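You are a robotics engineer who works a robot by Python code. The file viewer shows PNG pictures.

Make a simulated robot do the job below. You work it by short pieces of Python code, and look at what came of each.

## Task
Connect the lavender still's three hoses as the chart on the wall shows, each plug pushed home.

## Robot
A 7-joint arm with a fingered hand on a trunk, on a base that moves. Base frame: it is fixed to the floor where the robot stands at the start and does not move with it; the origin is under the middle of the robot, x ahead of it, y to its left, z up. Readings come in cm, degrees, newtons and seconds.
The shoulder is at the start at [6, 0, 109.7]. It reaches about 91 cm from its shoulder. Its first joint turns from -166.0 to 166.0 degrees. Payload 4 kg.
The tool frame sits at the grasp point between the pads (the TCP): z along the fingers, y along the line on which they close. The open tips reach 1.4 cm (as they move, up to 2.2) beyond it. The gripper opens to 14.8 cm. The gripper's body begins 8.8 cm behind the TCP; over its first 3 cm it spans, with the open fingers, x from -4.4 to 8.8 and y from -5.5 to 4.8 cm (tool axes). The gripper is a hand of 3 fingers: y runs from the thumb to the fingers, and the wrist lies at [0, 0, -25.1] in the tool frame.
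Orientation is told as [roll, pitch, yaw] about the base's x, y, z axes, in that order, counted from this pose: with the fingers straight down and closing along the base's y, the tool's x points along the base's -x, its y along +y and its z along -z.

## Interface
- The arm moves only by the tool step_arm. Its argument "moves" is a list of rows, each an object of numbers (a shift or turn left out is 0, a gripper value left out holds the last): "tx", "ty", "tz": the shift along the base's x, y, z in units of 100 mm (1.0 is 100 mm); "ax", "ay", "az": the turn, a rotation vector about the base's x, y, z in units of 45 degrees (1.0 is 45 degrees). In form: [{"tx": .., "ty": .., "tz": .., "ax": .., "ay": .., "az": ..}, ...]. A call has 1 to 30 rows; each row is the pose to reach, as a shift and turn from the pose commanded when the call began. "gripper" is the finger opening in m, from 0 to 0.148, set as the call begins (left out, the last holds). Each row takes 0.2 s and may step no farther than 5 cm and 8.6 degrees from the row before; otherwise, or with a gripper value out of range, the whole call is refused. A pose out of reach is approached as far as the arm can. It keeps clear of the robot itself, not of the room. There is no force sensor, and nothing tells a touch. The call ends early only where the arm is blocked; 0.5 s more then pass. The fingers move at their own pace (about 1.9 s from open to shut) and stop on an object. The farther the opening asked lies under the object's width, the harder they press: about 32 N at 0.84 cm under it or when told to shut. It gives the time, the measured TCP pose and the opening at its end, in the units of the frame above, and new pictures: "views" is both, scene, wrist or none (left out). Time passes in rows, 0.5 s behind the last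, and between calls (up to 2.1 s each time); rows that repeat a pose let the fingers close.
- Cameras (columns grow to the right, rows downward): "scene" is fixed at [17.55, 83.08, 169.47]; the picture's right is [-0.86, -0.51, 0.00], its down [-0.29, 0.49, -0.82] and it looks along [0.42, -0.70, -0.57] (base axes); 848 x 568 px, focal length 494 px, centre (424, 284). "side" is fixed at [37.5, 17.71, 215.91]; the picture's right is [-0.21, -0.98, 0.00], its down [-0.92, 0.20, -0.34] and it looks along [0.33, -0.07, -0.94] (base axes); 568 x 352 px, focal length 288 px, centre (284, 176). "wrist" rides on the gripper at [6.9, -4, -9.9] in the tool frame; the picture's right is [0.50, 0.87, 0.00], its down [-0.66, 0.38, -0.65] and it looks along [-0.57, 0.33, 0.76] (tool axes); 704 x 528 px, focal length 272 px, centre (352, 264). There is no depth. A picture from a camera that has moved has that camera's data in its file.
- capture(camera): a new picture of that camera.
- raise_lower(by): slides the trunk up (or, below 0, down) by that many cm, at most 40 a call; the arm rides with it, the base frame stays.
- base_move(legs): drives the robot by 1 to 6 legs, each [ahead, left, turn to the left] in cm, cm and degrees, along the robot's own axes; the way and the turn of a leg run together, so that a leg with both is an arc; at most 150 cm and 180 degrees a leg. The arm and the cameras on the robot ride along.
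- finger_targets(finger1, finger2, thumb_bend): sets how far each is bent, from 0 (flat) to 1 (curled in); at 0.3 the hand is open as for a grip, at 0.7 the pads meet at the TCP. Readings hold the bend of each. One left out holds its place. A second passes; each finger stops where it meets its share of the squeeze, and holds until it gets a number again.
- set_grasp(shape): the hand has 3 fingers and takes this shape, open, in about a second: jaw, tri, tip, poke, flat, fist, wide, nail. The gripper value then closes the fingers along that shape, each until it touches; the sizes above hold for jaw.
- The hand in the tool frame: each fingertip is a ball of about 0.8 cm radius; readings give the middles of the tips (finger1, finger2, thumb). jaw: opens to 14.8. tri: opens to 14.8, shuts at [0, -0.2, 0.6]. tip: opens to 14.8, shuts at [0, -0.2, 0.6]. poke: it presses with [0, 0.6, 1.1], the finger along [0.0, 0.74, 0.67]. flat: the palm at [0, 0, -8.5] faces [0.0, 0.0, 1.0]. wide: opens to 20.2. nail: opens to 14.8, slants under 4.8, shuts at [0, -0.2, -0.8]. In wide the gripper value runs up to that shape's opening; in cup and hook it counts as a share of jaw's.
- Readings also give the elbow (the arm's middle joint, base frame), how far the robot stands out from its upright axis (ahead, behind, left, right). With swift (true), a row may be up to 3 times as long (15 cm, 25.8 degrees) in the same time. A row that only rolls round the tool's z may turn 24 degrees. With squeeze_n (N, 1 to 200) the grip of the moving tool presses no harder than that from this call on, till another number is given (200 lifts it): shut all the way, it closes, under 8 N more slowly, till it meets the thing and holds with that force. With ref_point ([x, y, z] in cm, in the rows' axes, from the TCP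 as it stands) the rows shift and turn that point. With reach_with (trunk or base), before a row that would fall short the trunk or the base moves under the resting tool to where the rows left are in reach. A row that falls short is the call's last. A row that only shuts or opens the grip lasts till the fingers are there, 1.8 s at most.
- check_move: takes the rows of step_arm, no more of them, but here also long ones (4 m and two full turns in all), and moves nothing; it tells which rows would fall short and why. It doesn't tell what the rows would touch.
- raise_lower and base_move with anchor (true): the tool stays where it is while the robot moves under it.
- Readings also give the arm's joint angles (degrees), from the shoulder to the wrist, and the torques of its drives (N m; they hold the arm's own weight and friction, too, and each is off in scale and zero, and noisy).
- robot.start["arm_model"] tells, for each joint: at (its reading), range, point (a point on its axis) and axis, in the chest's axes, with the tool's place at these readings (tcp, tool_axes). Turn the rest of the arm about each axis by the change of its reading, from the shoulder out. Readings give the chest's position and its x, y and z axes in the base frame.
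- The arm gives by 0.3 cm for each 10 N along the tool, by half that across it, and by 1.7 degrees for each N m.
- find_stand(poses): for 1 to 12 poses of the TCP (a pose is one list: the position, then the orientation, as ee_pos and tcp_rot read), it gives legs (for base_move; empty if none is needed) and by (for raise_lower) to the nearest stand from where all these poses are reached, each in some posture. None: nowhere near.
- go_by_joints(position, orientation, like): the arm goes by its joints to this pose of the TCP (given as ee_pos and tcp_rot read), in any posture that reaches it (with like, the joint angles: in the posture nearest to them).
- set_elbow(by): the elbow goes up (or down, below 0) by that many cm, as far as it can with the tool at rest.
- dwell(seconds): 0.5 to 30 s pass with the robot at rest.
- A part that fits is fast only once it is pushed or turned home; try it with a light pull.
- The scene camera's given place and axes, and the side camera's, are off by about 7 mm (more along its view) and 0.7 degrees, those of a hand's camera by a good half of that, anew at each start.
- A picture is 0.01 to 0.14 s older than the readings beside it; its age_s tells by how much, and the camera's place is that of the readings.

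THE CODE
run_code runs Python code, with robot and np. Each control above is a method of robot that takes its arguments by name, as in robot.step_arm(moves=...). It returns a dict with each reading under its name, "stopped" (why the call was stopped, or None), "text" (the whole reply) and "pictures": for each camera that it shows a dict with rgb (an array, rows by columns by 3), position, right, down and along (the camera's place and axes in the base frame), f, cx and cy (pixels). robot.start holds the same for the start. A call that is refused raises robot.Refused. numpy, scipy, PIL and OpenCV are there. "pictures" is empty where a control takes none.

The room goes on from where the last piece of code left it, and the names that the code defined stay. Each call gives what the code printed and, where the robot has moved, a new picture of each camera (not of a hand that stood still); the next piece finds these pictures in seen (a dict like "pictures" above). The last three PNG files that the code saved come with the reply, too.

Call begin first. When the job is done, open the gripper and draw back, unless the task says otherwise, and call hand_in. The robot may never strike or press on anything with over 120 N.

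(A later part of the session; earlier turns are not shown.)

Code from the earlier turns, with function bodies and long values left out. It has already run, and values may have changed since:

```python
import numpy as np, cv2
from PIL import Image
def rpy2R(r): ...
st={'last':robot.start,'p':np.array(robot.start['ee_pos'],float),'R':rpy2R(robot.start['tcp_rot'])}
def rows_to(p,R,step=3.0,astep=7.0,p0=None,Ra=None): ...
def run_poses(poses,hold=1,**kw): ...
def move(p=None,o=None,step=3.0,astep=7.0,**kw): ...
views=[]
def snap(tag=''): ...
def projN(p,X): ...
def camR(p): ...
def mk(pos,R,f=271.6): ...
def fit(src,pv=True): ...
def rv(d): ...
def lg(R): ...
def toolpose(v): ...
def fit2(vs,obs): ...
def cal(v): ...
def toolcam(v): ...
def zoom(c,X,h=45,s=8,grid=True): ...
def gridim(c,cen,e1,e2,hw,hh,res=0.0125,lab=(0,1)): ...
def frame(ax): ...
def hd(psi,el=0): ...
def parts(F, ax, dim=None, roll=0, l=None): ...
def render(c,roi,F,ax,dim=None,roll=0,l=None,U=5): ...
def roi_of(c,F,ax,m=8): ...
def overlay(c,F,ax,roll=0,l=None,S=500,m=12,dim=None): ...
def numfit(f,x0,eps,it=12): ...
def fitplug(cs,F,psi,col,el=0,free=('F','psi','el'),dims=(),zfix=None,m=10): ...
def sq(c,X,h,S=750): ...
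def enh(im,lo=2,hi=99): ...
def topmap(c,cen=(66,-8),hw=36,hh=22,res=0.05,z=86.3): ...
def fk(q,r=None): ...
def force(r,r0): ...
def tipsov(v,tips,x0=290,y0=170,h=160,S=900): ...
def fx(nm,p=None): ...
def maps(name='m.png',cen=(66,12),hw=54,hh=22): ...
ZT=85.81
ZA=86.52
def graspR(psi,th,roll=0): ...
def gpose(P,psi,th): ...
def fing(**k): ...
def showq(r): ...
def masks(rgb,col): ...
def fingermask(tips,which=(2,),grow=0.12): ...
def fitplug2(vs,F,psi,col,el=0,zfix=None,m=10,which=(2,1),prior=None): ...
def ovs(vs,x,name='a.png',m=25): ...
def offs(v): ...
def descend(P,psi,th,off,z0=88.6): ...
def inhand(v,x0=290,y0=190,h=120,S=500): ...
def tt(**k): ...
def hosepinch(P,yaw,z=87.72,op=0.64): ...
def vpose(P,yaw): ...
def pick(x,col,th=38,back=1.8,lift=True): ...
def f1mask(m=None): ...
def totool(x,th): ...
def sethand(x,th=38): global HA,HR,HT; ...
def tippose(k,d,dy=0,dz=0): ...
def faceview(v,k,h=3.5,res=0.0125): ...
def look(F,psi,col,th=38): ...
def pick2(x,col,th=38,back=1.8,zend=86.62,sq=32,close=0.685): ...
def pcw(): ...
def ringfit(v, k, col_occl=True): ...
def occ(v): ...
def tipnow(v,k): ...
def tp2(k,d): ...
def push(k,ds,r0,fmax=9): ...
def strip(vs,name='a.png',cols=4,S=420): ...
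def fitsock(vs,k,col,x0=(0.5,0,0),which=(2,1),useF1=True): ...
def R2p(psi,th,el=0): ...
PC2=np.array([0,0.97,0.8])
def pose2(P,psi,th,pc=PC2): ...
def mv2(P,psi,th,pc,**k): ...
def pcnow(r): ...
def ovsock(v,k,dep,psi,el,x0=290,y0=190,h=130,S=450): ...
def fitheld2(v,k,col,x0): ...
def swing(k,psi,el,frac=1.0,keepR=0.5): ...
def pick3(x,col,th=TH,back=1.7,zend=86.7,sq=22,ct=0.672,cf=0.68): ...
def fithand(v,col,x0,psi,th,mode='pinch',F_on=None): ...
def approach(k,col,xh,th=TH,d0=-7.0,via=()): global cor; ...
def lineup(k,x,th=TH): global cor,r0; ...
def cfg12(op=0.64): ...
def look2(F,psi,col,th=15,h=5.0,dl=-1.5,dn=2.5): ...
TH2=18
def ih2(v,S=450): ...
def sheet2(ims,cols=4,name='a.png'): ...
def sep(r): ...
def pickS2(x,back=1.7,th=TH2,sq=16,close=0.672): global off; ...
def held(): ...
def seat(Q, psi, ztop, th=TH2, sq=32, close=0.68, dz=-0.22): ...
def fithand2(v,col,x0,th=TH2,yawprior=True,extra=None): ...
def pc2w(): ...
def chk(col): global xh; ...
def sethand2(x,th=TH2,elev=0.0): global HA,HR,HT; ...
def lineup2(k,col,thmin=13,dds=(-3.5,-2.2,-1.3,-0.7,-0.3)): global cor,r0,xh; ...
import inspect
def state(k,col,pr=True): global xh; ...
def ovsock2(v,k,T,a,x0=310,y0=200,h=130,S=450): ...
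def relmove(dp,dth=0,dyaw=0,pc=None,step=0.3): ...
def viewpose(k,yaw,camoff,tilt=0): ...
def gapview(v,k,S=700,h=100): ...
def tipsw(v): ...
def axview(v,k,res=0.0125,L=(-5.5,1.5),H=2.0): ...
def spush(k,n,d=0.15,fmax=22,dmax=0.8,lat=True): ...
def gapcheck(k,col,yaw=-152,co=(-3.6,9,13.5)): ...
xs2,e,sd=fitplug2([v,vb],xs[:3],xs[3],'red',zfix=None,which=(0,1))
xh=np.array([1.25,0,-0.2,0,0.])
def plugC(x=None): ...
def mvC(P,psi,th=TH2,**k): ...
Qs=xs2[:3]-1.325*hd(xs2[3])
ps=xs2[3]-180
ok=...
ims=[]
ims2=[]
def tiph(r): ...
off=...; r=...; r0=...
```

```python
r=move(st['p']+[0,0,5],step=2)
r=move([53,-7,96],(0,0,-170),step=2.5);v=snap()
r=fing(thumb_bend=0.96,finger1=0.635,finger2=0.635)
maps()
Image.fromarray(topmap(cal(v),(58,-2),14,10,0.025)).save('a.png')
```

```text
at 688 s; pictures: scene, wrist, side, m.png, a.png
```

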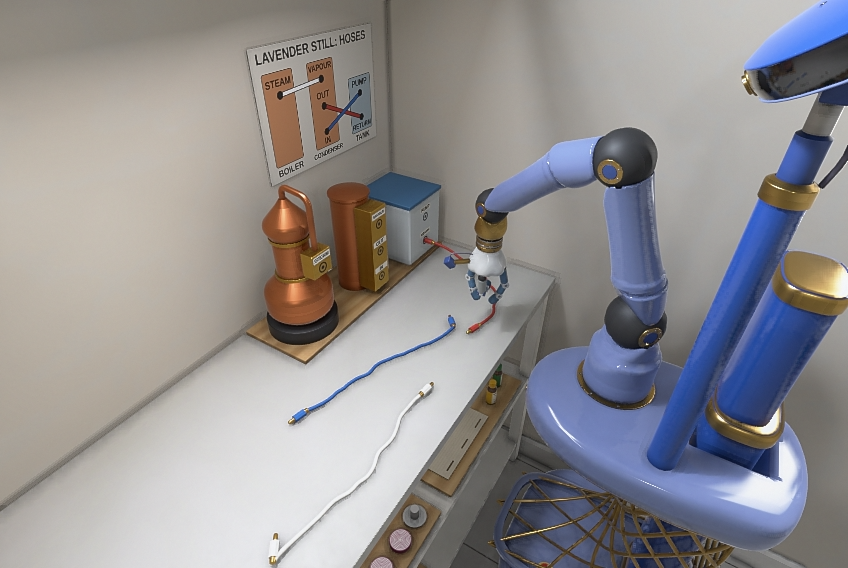

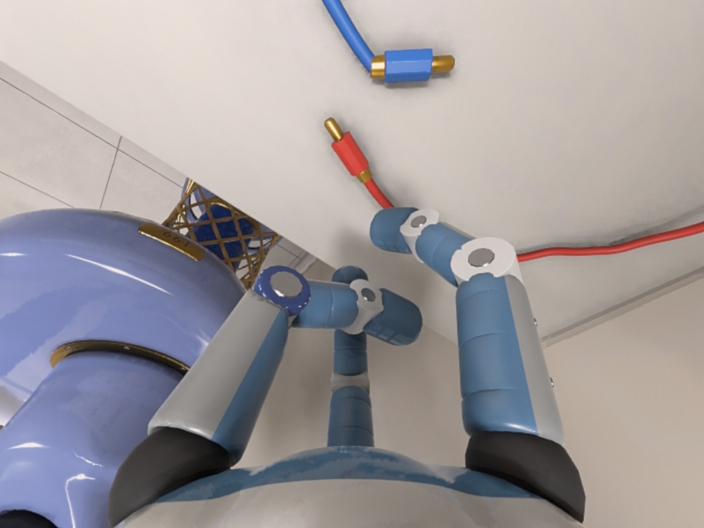

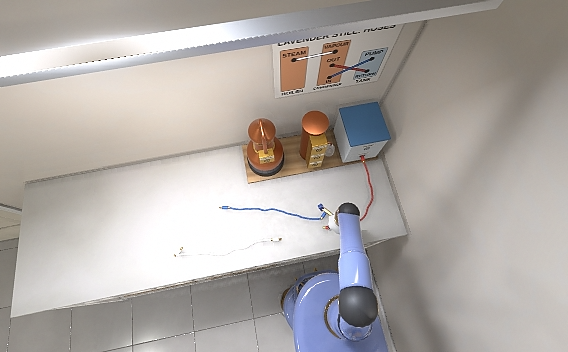

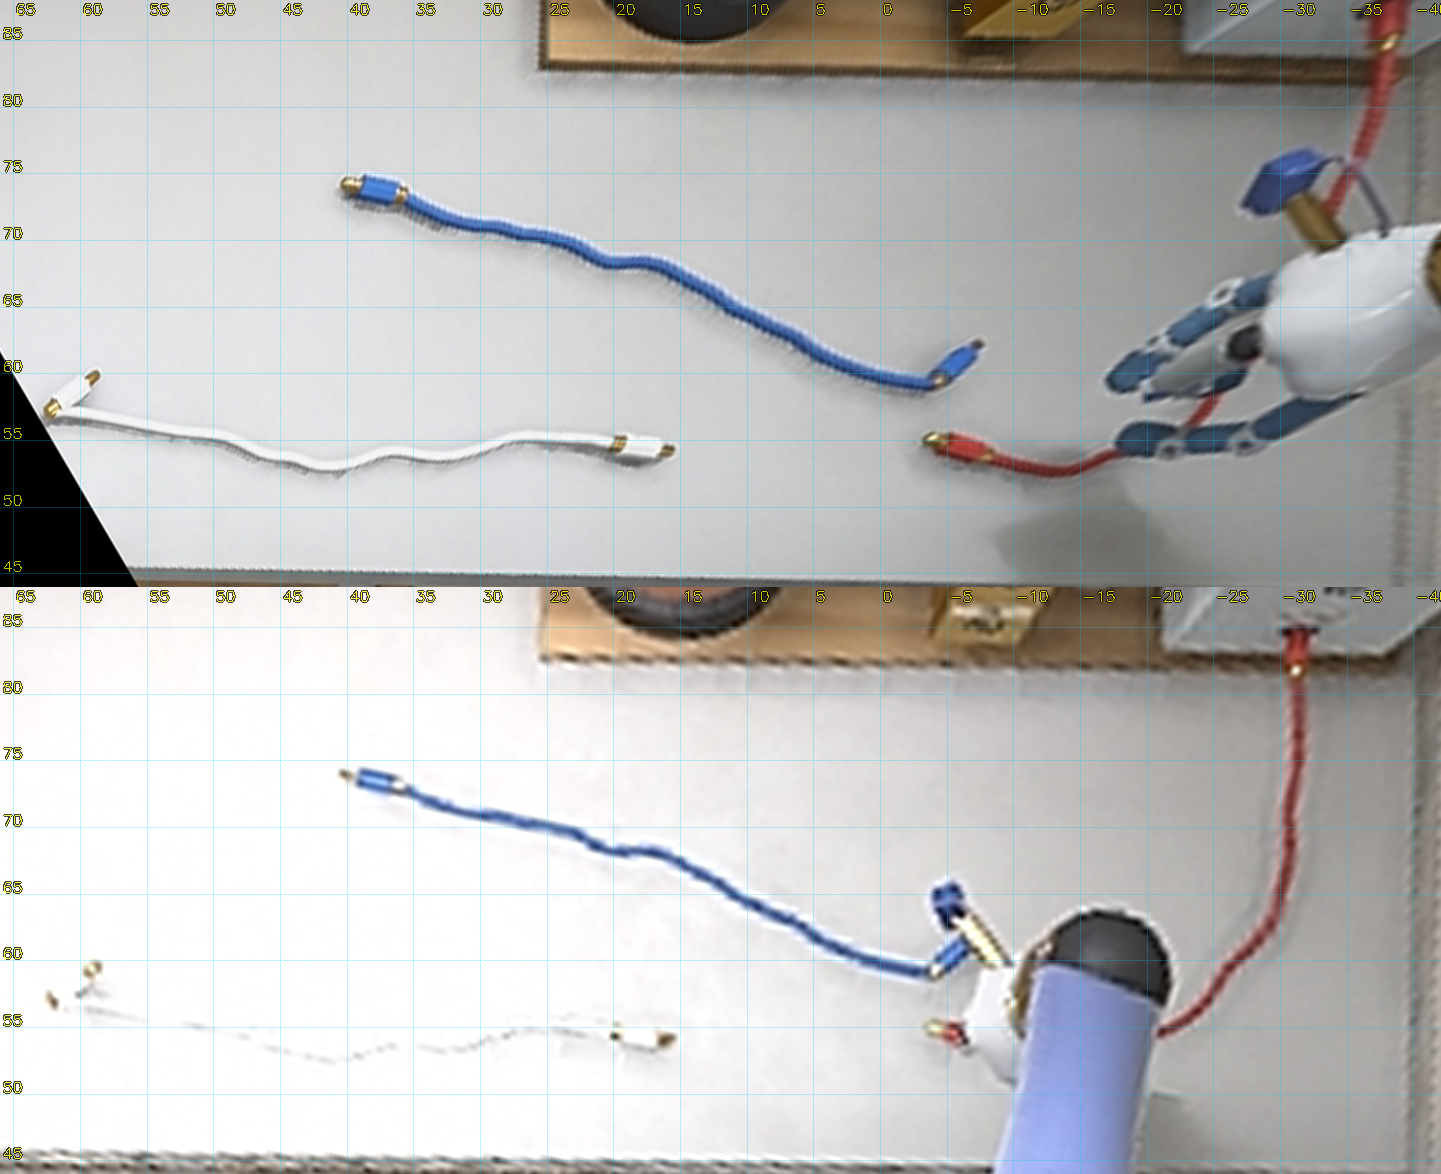

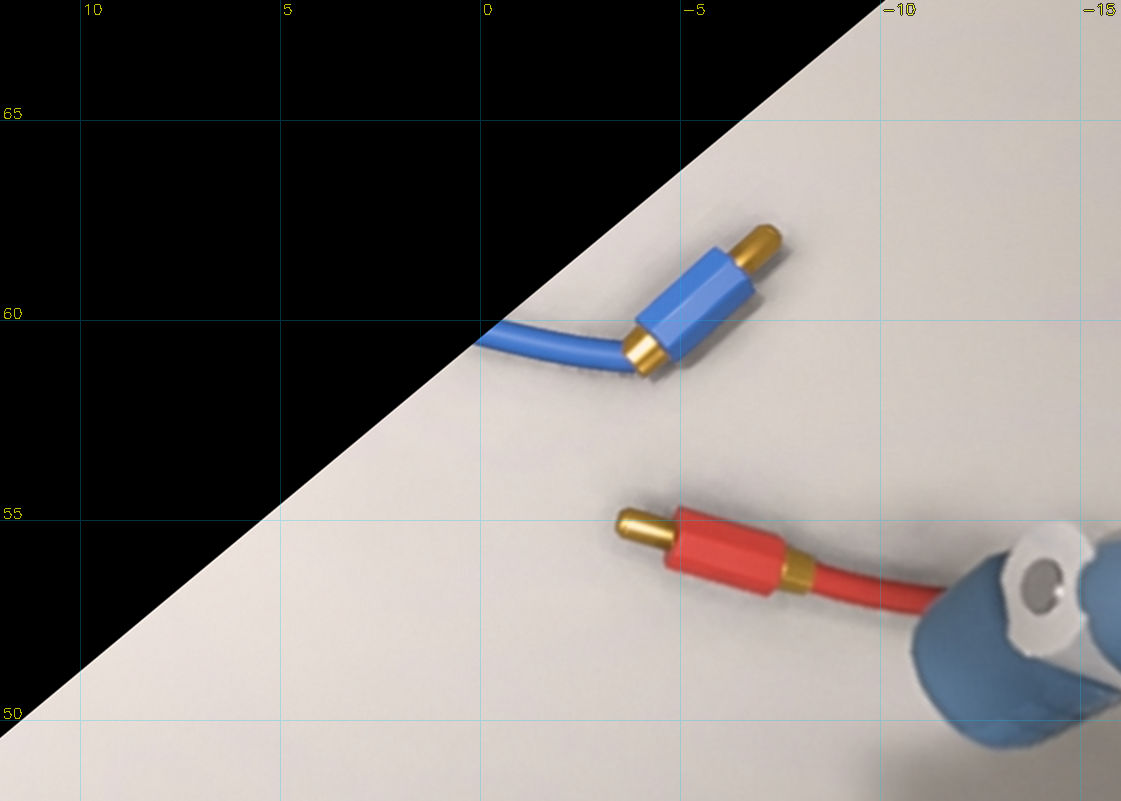

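```python
xb,e,sd=fitplug2([v],(61.3,-6.3,ZA),-48,'blue',zfix=ZA,which=(0,1));print(xb,e)
xb,vb=look2(xb[:3],xb[3],'blue')
def down2(x,back=1.5,th=TH2,zs=(86.87,86.75,86.65,86.55)):
    global off,r0
    psi=x[3];P=x[:3]-back*hd(psi)
    r=move(*pose2((P[0],P[1],89.3),psi,th),step=1.5);off=offs(snap())
    go=lambda z: mv2((P[0],P[1],z),psi,th,PC2,step=0.8)
    go(88.0);r0=go(87.3);r=go(87.0)
    r=fing(finger1=0.645,finger2=0.645)
    for z in zs:
        r=go(z);F=force(r,r0);print(z,tiph(r),F)
        if F[2]<-3.5: break
    return r
r=down2(xb,1.5)
ims=[];xh=np.array([1.5,0,-0.2,0,0.]);chk('blue')
robot.step_arm(moves=[{'tx':0}],squeeze_n=60)
r=fing(finger1=0.69,finger2=0.69);print(r['fingertips'][:2],force(r,r0),tiph(r));chk('blue')
r=fing(finger1=0.668,finger2=0.668);print(r['fingertips'][:2],force(r,r0),tiph(r));chk('blue')
r=move(st['p']+[0,0,0.6],step=0.3);print(r['fingertips'][:2],force(r,r0),tiph(r));chk('blue')
sheet2(ims,2)
```

```text
[ 61.26  -6.29  86.52 -48.78   0.16] 403.43483510385516
look [ 61.27  -6.45  86.52 -49.7    0.56] 411
86.87 [1.29 1.3 ] [-0.32  0.5   1.68]
86.75 [1.27 1.28] [ 0.21 -0.07 -0.73]
86.65 [1.16 1.17] [ 0.31 -0.44 -3.97]
[ 1.48  0.04 -0.07  0.62 -1.32] {'e': 67.8, 'behind': 1.56, 'tips_above': 0.18, 'yaw': -0.0, 'sep': 3.38}
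[[1.38, 0.7, 0.88], [-1.24, 0.6, 0.86]] [  1.63   2.97 -15.91] [1.24 1.23]
[ 1.29  0.02 -0.51 -1.76 -2.38] {'e': 56.1, 'behind': 1.59, 'tips_above': 0.28, 'yaw': -2.2, 'sep': 2.62}
[[1.4, 0.86, 0.83], [-1.49, 0.84, 0.62]] [-3.91 -1.2  -7.71] [1.16 1.35]
[ 1.51 -0.1  -0.25 -1.67 -1.07] {'e': 55.0, 'behind': 1.65, 'tips_above': 0.25, 'yaw': -1.7, 'sep': 2.9}
[[1.42, 1.86, 0.88], [-1.1, 0.56, 0.4]] [ 1.74 -0.35 -2.66] [1.81 1.87]
[ -0.1    0.39   1.02 -31.98 -14.92] {'e': 203.6, 'behind': -0.55, 'tips_above': -0.65, 'yaw': -28.8, 'sep': 2.88}
at 699 s; pictures: scene, wrist, side, a.png
```

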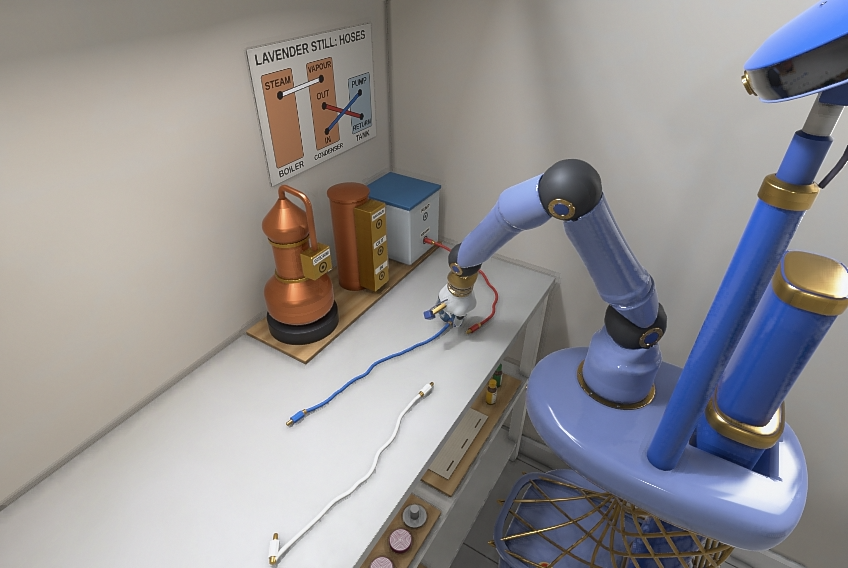

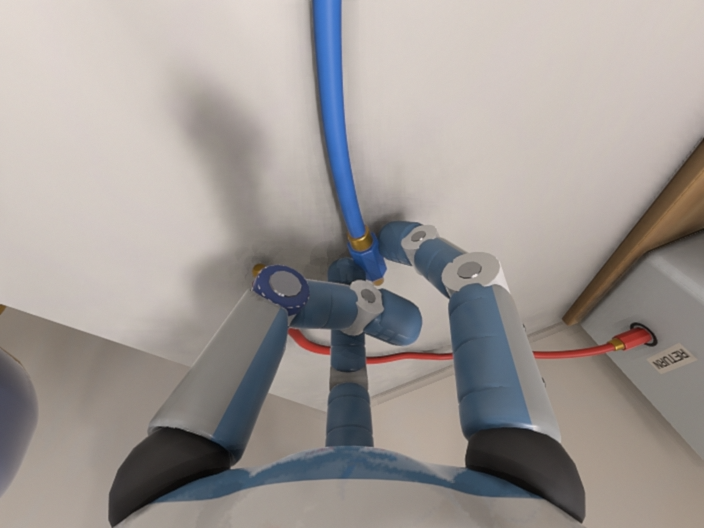

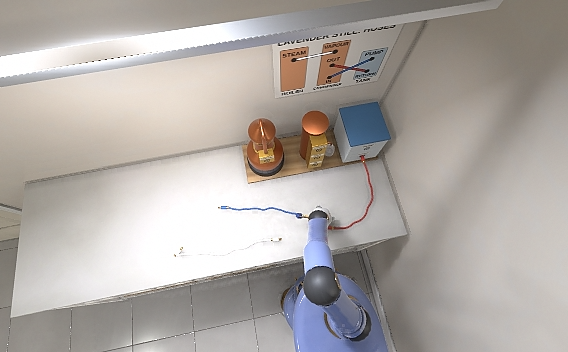

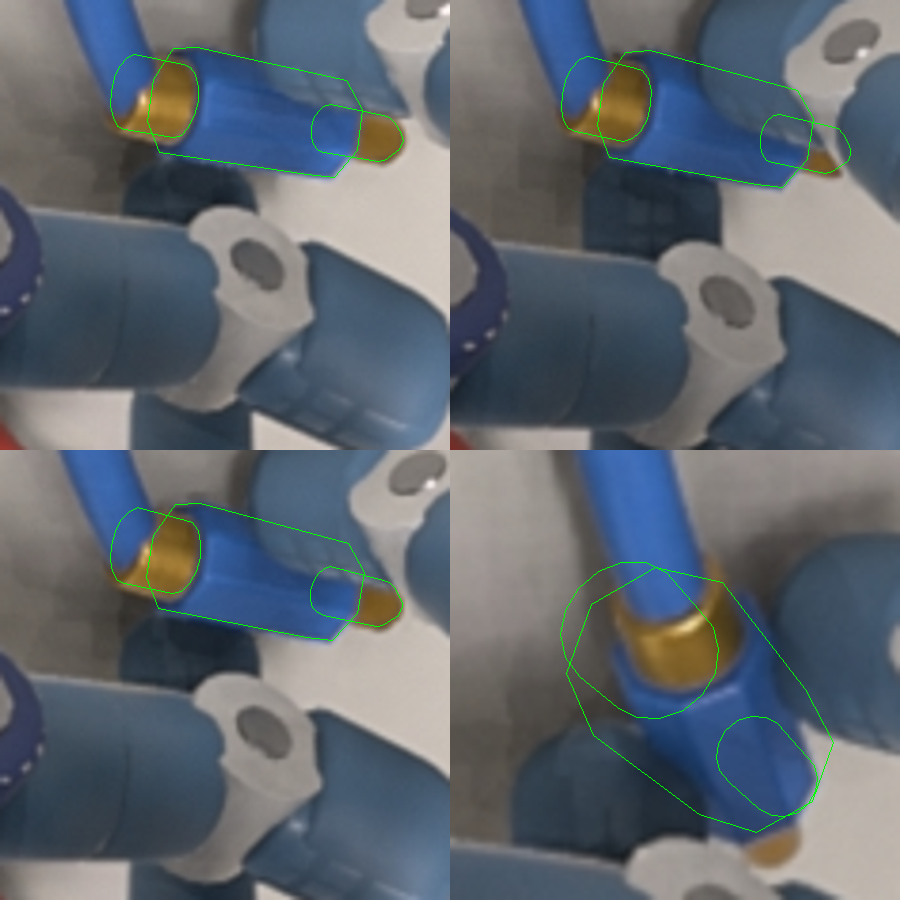

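```python
ims=[]
for i in range(3):
    r=robot.dwell(seconds=0.5);st['last']=r;print(r['fingertips'],r['bend'],r['gripper_width']);v=snap();ims.append(inhand(v,280,190,170,450))
sheet2(ims,3)
```

```text
[[1.22, 1.77, 0.92], [-1.28, 0.48, 0.36], [-0.01, 2.6, -3.05]] [0.63, 0.68, 0.96] 2.71
[[1.22, 1.77, 0.92], [-1.28, 0.48, 0.36], [-0.01, 2.6, -3.05]] [0.63, 0.68, 0.97] 2.71
[[1.22, 1.77, 0.92], [-1.28, 0.48, 0.36], [-0.01, 2.6, -3.05]] [0.63, 0.68, 0.97] 2.7
at 701 s; pictures: scene, wrist, side, a.png
```

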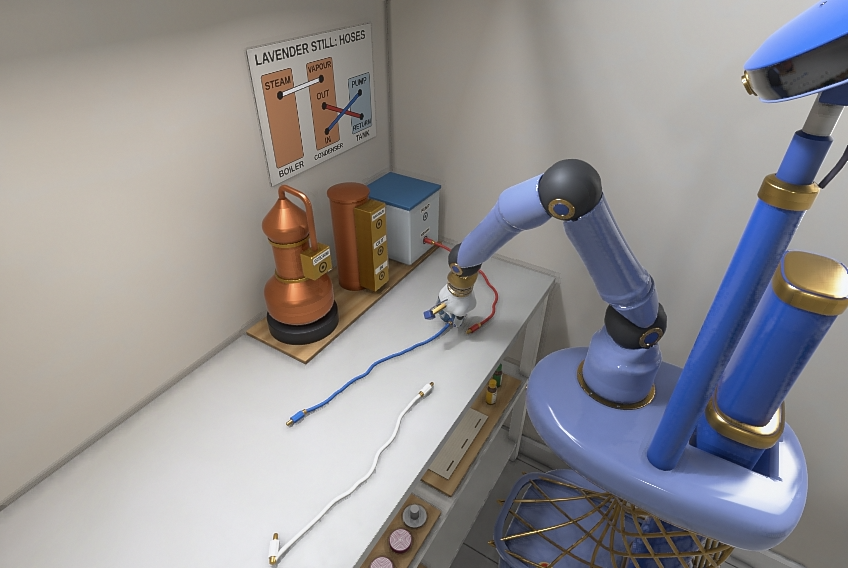

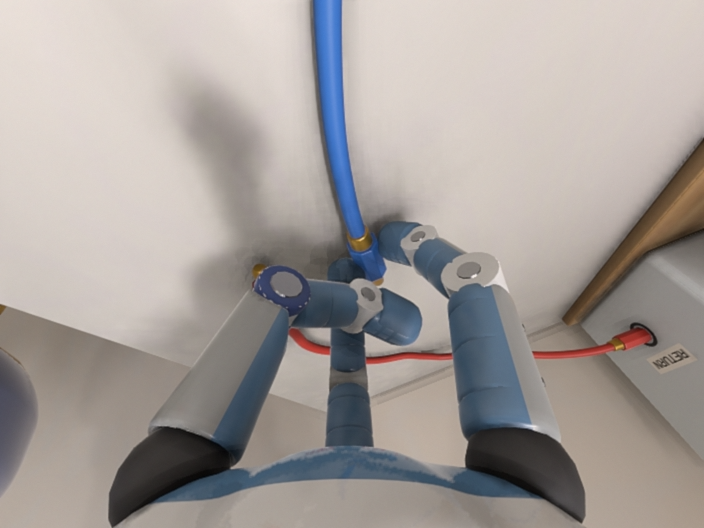

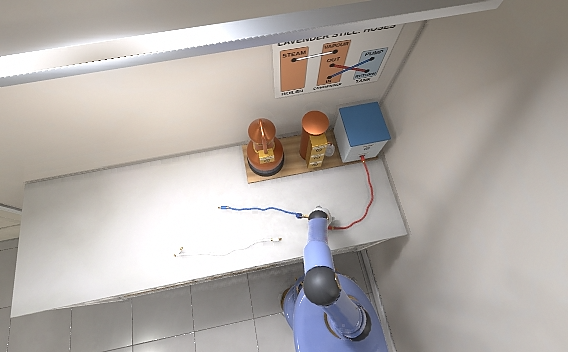

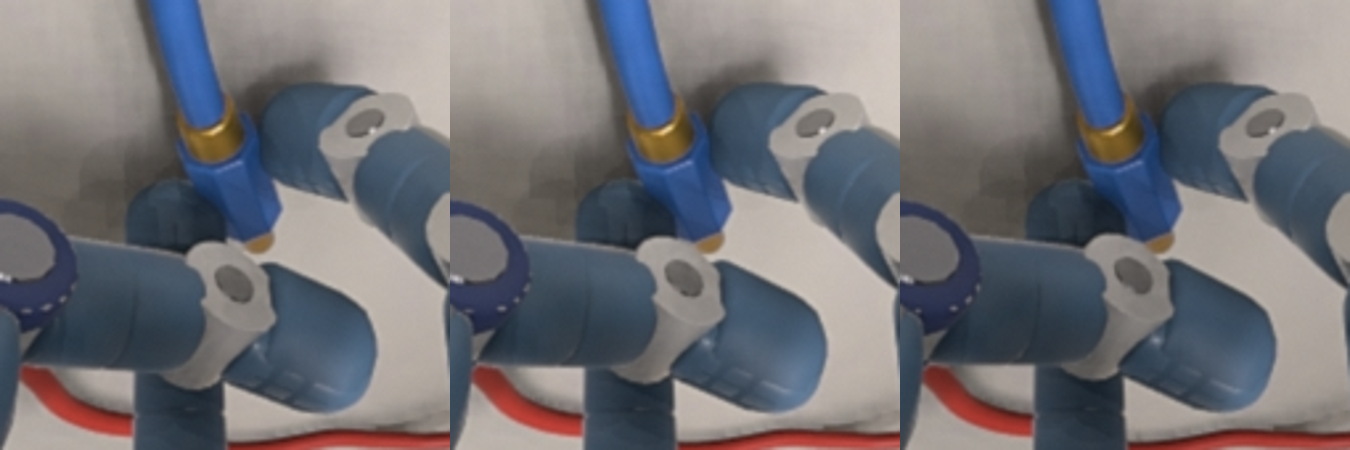

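```python
def x_init(v,back=1.6,el=0,dz=0):
    R=R2p(0,TH2);tp=-R@PC2;T=np.array(v['tips']);t1=tp+R@T[0];t2=tp+R@T[1];mid=(t1+t2)/2;dl=t1-t2;yaw=np.degrees(np.arctan2(-dl[0],dl[1]))
    return np.r_[mid+[0,0,dz]+back*hd(yaw,el),yaw,el]
ims=[]
for el,dz,dy in ((0,-0.3,0),(-15,-0.3,-10),(10,-0.3,-15)):
    x0=x_init(v,1.6,el,dz);x0[3]+=dy
    c=cal(v);a=c['tR']@R2p(0,TH2).T@hd(x0[3],x0[4]);Fw=c['tp']+c['tR']@(PC2+R2p(0,TH2).T@x0[:3])
    x,e,sd=fitplug2([v],Fw,np.degrees(np.arctan2(a[1],a[0])),'blue',el=el,which=(0,1,2));print(x,e,sd)
    ims.append(overlay(c,x[:3],hd(x[3],x[4]),S=450))
print(tipsw(v))
sheet2(ims,3)
```

```text
[ 60.36  -5.48  88.93 -91.83   5.01] 47.87420846075638 [0.04 0.12 0.13 0.73 1.5 ]
[ 60.41  -5.69  88.81 -90.96   6.08] 36.166339767886896 [0.05 0.18 0.19 0.97 1.69]
[ 61.39  -4.3   89.68 -76.35   0.96] 284.8493121599888 [0.03 0.08 0.06 0.55 0.89]
[[61.74 -4.94 87.54]
 [58.93 -5.49 87.68]]
at 701 s; pictures: a.png
```

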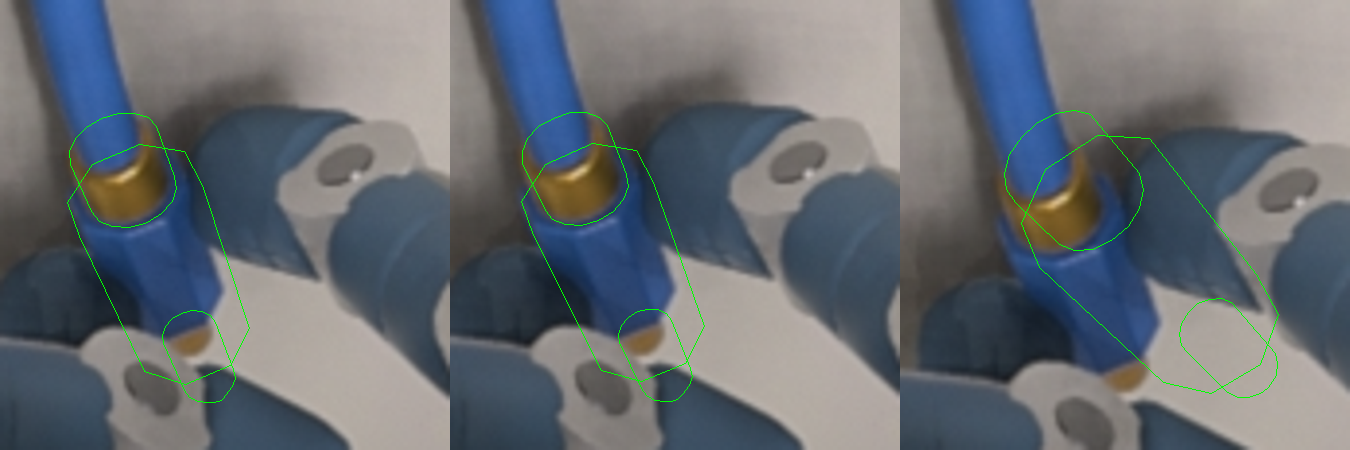

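```python
r=relmove([-2.5,-1.9,0],dyaw=-20,step=0.8);print(r['fingertips'])
r=relmove([0,0,-0.45],step=0.4)
r=fing(finger1=0.635,finger2=0.635);print(r['fingertips'])
r=move(st['p']+[0,0,4],step=1.5)
xb,vb=look2((57.5,-8.4,ZA),-104,'blue',dl=-3.5)
xs2,e,sd=fitplug2([vb],xs2[:3],xs2[3],'red',zfix=ZA,which=(0,1,2));print(xs2,e)
sheet2([overlay(cal(vb),xb[:3],hd(xb[3],xb[4]),S=500),overlay(cal(vb),xs2[:3],hd(xs2[3],xs2[4]),S=500)],2)
Image.fromarray(topmap(cal(vb),(56,-5),7,7,0.0175,z=ZA)).save('b.png')
```

```text
[[1.22, 1.77, 0.92], [-1.28, 0.48, 0.36], [-0.01, 2.6, -3.05]]
[[1.93, 0.99, 0.64], [-1.87, 1.01, 0.6], [-0.01, 2.6, -3.05]]
look [ 57.65  -8.72  86.53 -99.85  -0.16] 378
[54.75 -4.77 86.52 74.19 -0.74] 135.6228925824997
at 707 s; pictures: scene, wrist, side, a.png, b.png
```

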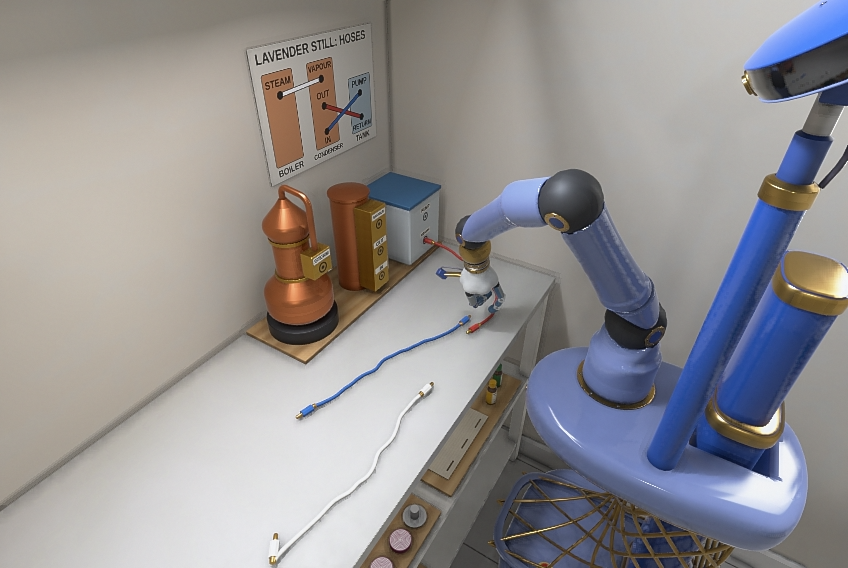

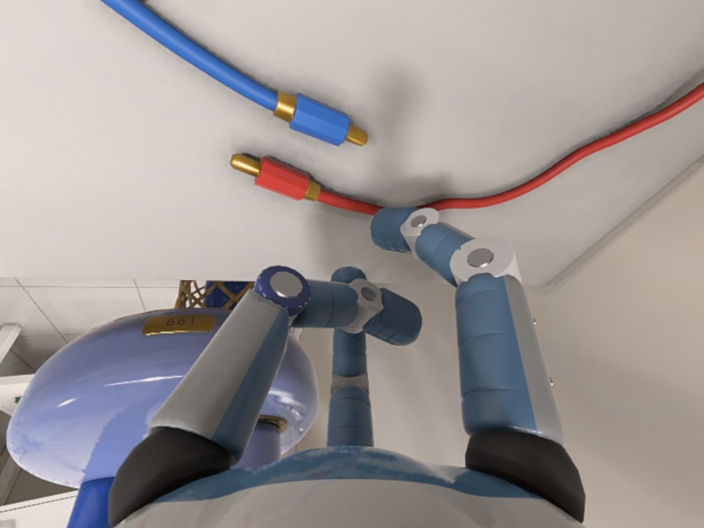

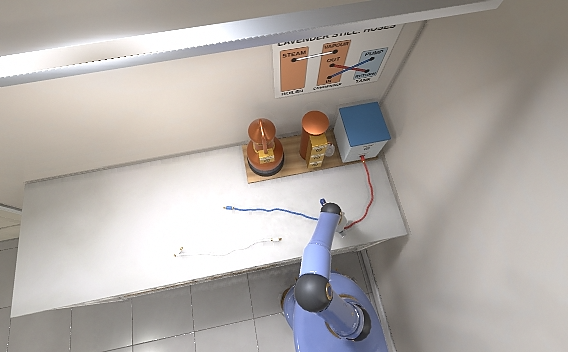

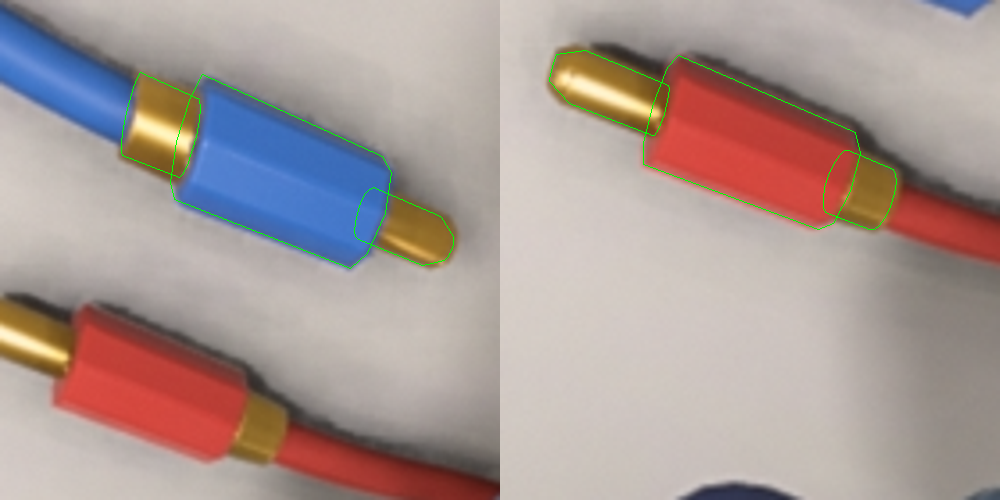

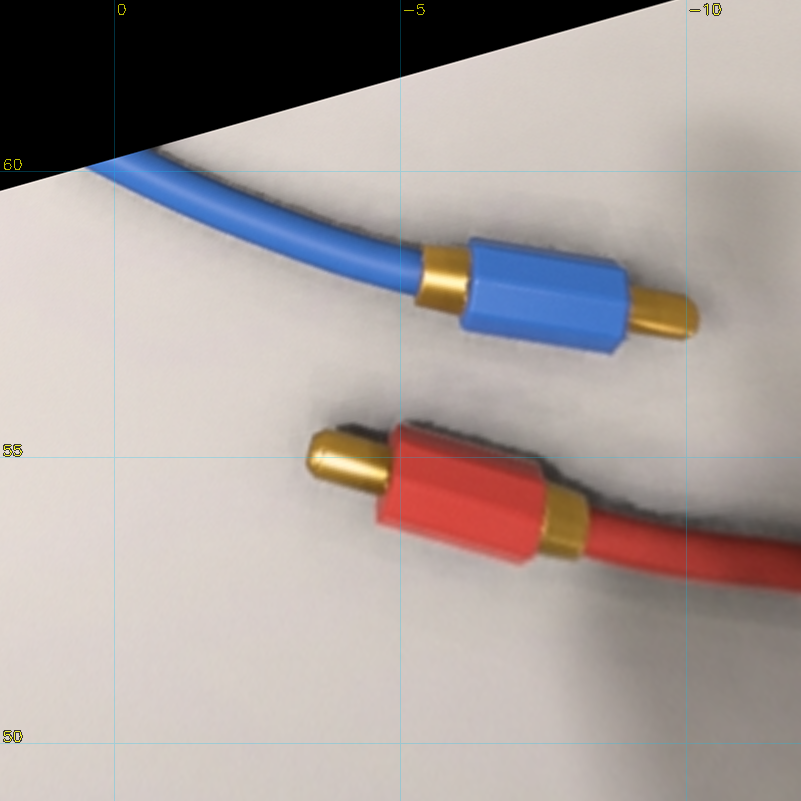

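```python
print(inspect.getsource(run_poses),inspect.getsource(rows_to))
r=down2(xb,1.6,zs=(86.87,86.75,86.68))
ims=[];xh=np.array([1.6,0,-0.2,0,0.])
robot.step_arm(moves=[{'tx':0}],squeeze_n=16)
r=fing(finger1=0.668,finger2=0.668);print(r['fingertips'][:2],force(r,r0),tiph(r));chk('blue')
Qs=xs2[:3]-1.325*hd(xs2[3]);ps=xs2[3]-180
def hop(Q,psi,ztop,back=1.6,up=0.55):
    T=np.array(st['last']['fingertips'][:2]).mean(0);pc=np.array([T[0],PC2[1],PC2[2]])
    P0=st['p']+st['R']@pc+off;dz=ztop-ZA
    P1=np.array([Q[0],Q[1],0])+(1.325-back)*hd(psi);P1[2]=P0[2]+dz
    psi0=np.degrees(np.arctan2(st['R'][1,1],st['R'][0,1]));psi0+=360*np.round((psi-psi0)/360)
    L=[(P0+[0,0,0.7],psi0),(P0+[0,0,dz+up],psi0)]
    n=max(2,int(np.ceil(max(np.linalg.norm(P1[:2]-P0[:2])/1.3,abs(psi-psi0)/7))))
    for i in range(1,n+1): L.append((P0+[0,0,dz]+(P1-P0-[0,0,dz])*i/n+[0,0,up],psi0+(psi-psi0)*i/n))
    L+=[(P1+[0,0,up],psi),(P1+[0,0,0.2],psi),(P1+[0,0,0.05],psi)]
    ps_=[]
    for P,s in L:
        p,R=pose2(P,s,TH2,pc);ps_.append((p-off,R))
    return run_poses(ps_)
```

```text
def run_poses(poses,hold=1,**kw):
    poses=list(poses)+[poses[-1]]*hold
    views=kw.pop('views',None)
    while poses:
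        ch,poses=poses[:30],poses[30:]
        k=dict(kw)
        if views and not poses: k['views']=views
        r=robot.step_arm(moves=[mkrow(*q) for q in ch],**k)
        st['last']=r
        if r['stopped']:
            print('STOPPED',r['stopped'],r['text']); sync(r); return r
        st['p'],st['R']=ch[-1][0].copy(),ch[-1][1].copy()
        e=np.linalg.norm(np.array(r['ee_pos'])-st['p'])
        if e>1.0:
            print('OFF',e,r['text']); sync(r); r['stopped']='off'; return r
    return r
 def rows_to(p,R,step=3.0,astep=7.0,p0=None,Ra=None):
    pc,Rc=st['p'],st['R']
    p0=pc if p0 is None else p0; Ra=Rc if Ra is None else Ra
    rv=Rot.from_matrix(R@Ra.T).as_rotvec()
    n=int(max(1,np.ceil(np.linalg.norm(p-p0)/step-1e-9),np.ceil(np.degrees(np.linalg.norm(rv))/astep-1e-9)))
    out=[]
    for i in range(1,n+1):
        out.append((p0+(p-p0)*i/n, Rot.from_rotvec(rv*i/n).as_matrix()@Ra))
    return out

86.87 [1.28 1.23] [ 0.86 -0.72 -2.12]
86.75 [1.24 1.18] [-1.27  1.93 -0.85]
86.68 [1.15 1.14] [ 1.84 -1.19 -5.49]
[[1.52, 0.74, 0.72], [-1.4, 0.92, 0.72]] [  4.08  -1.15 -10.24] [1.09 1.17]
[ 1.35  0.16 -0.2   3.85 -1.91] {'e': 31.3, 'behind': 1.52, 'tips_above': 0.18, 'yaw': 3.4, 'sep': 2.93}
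at 717 s; pictures: scene, wrist, side
```

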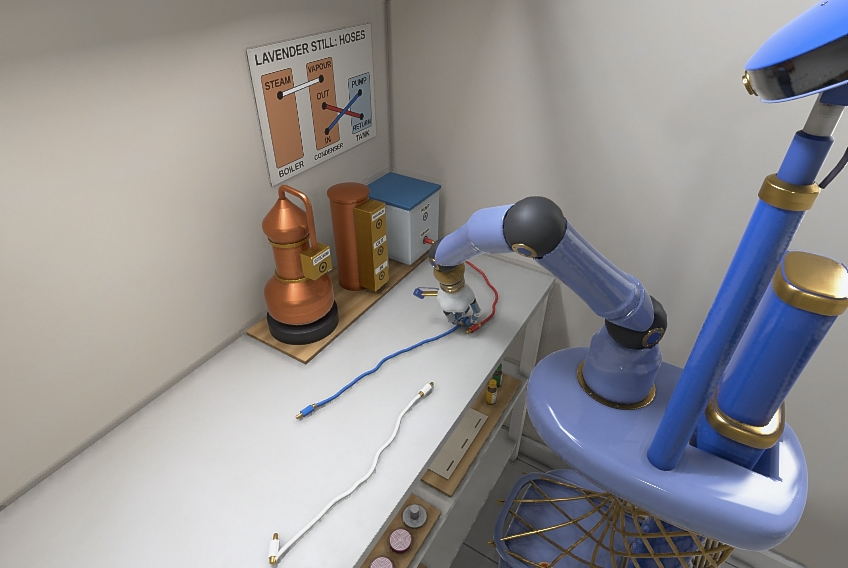

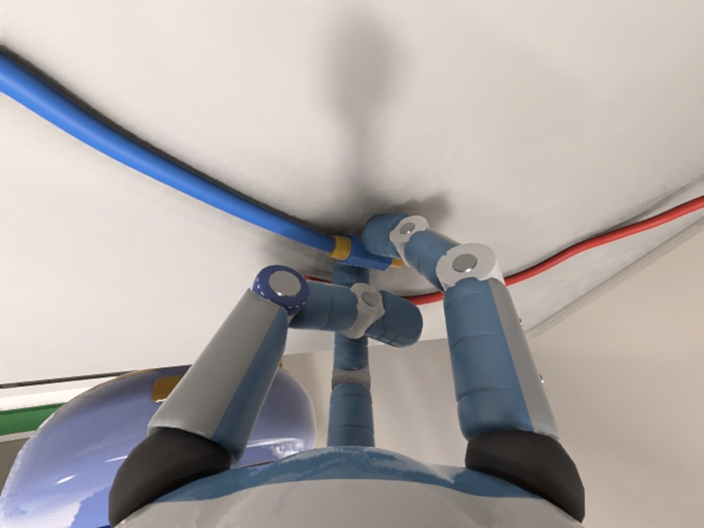

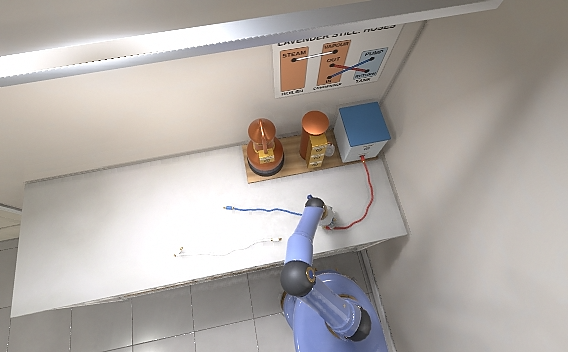

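```python
ims=[]
r=hop(Qs,ps,ZA+1.42,back=1.5);print(r['fingertips'][:2],force(r,r0),tiph(r));chk('blue')
ims.append(inhand(views[-1],280,190,170,450));sheet2(ims,2)
```

```text
[[1.38, 1.31, 0.7], [-1.5, 0.66, 0.74]] [ 0.82 -1.61 -5.78] [2.54 2.31]
[  1.57  -0.53  -0.05 -16.25  -0.65] {'e': 81.2, 'behind': 1.65, 'tips_above': 0.12, 'yaw': -11.9, 'sep': 2.95}
at 719 s; pictures: scene, wrist, side, a.png
```

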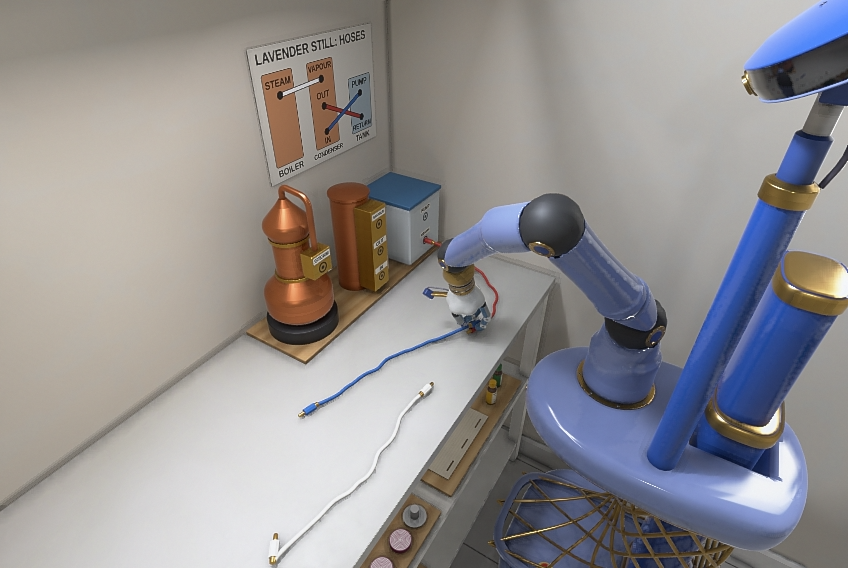

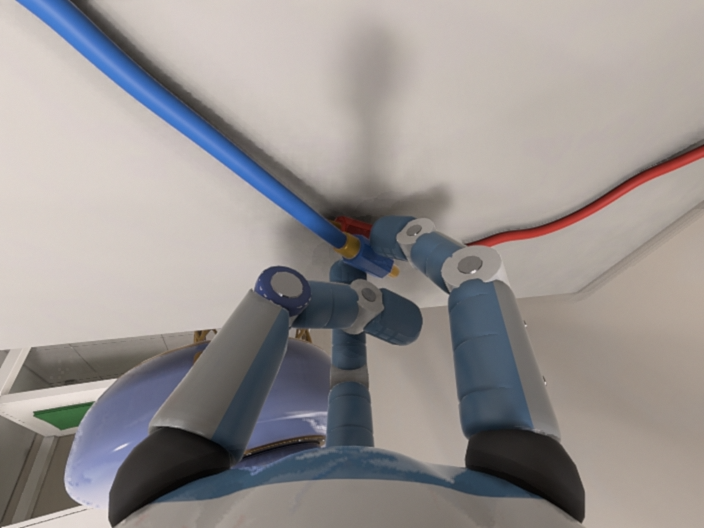

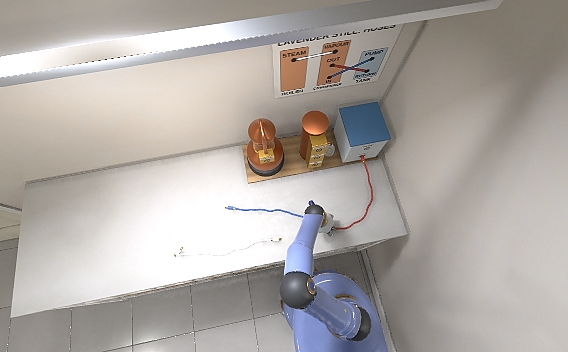

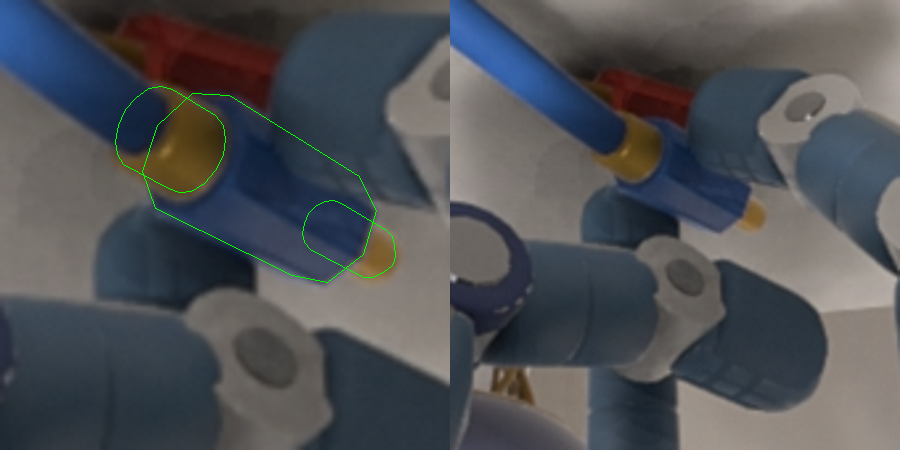

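```python
ims=[]
r=fing(finger1=0.648,finger2=0.648);print(r['fingertips'][:2],force(r,r0),tiph(r));chk('blue')
dy=xh[3]
r=relmove([0,0,-0.28],dyaw=dy*0.9,pc=PC2);xh[3]-=dy*0.9;xh[1]=0;xh[2]+=0.28;print(r['fingertips'][:2],force(r,r0),tiph(r));chk('blue')
sheet2(ims,2)
```

```text
[[1.79, 0.94, 0.53], [-1.77, 0.85, 0.62]] [ 1.33 -1.34 -4.11] [2.59 2.48]
[ 1.66 -0.2  -0.03 -6.37  0.34] {'e': 89.9, 'behind': 1.81, 'tips_above': 0.24, 'yaw': -0.9, 'sep': 3.56}
[[1.76, 1.02, 0.59], [-1.77, 0.85, 0.62]] [ 0.19 -0.97 -2.35] [2.18 2.1 ]
[ 1.6  -0.07  0.36 -2.05  0.02] {'e': 76.9, 'behind': 1.7, 'tips_above': -0.18, 'yaw': -2.5, 'sep': 3.53}
at 721 s; pictures: scene, wrist, side, a.png
```

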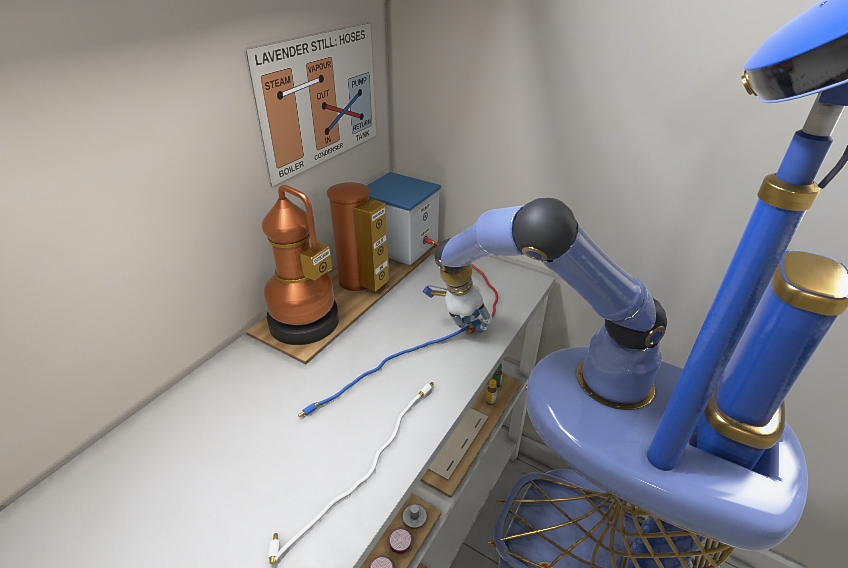

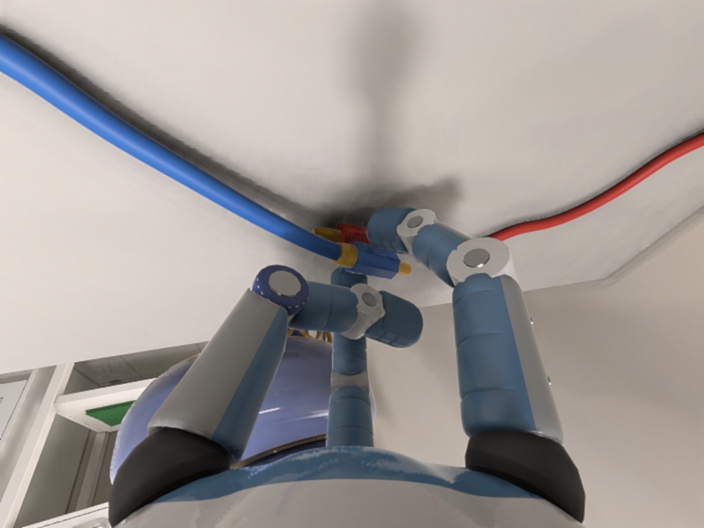

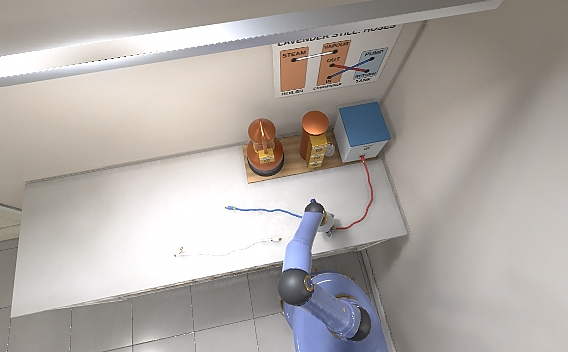

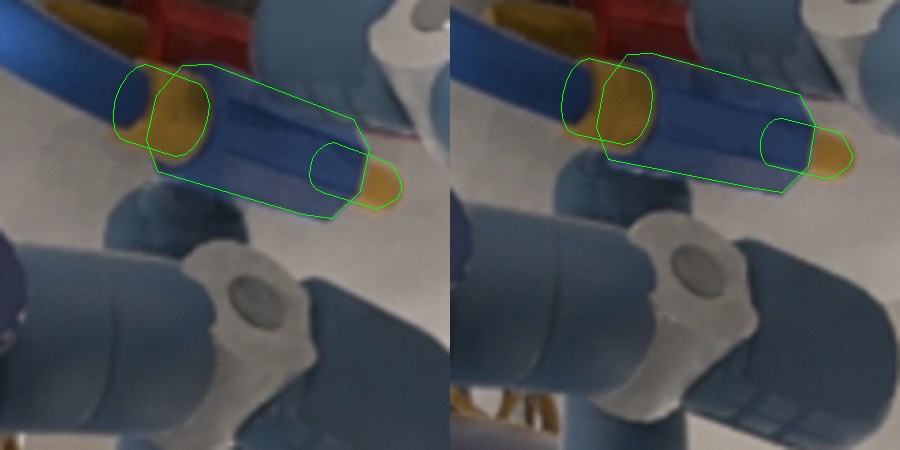

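```python
ims=[]
robot.step_arm(moves=[{'tx':0}],squeeze_n=24)
for b in (0.657,0.664,0.669):
    r=fing(finger1=b,finger2=b);print(b,r['fingertips'][:2],r['bend'],force(r,r0),tiph(r));chk('blue')
r=move(st['p']+[0,0,0.8],step=0.4);print(r['fingertips'][:2]);chk('blue')
sheet2(ims,2)
```

```text
0.657 [[1.5, 0.89, 0.63], [-1.58, 0.83, 0.59]] [0.65, 0.65, 0.97] [ 0.72 -1.11 -2.95] [2.11 2.13]
[ 1.59 -0.08  0.35 -1.09  0.25] {'e': 65.5, 'behind': 1.76, 'tips_above': -0.2, 'yaw': -1.3, 'sep': 3.08}
0.664 [[1.36, 0.56, 0.52], [-1.44, 0.8, 0.58]] [0.67, 0.66, 0.98] [ 1.37 -1.88 -4.91] [2.11 2.13]
[ 1.34  0.12  0.44  5.38 -0.38] {'e': 40.1, 'behind': 1.7, 'tips_above': -0.3, 'yaw': 5.0, 'sep': 2.81}
0.669 [[1.36, 0.96, 0.64], [-1.38, 0.65, 0.52]] [0.65, 0.66, 0.97] [ 0.89 -1.45 -3.79] [2.11 2.14]
[ 1.42 -0.28  0.57 -8.77  0.7 ] {'e': 68.8, 'behind': 1.67, 'tips_above': -0.39, 'yaw': -6.9, 'sep': 2.76}
[[1.36, 0.96, 0.64], [-1.38, 0.65, 0.52]]
[ 1.35 -0.25  0.63 -8.14  0.12] {'e': 61.6, 'behind': 1.6, 'tips_above': -0.47, 'yaw': -6.9, 'sep': 2.76}
at 725 s; pictures: scene, wrist, side, a.png
```

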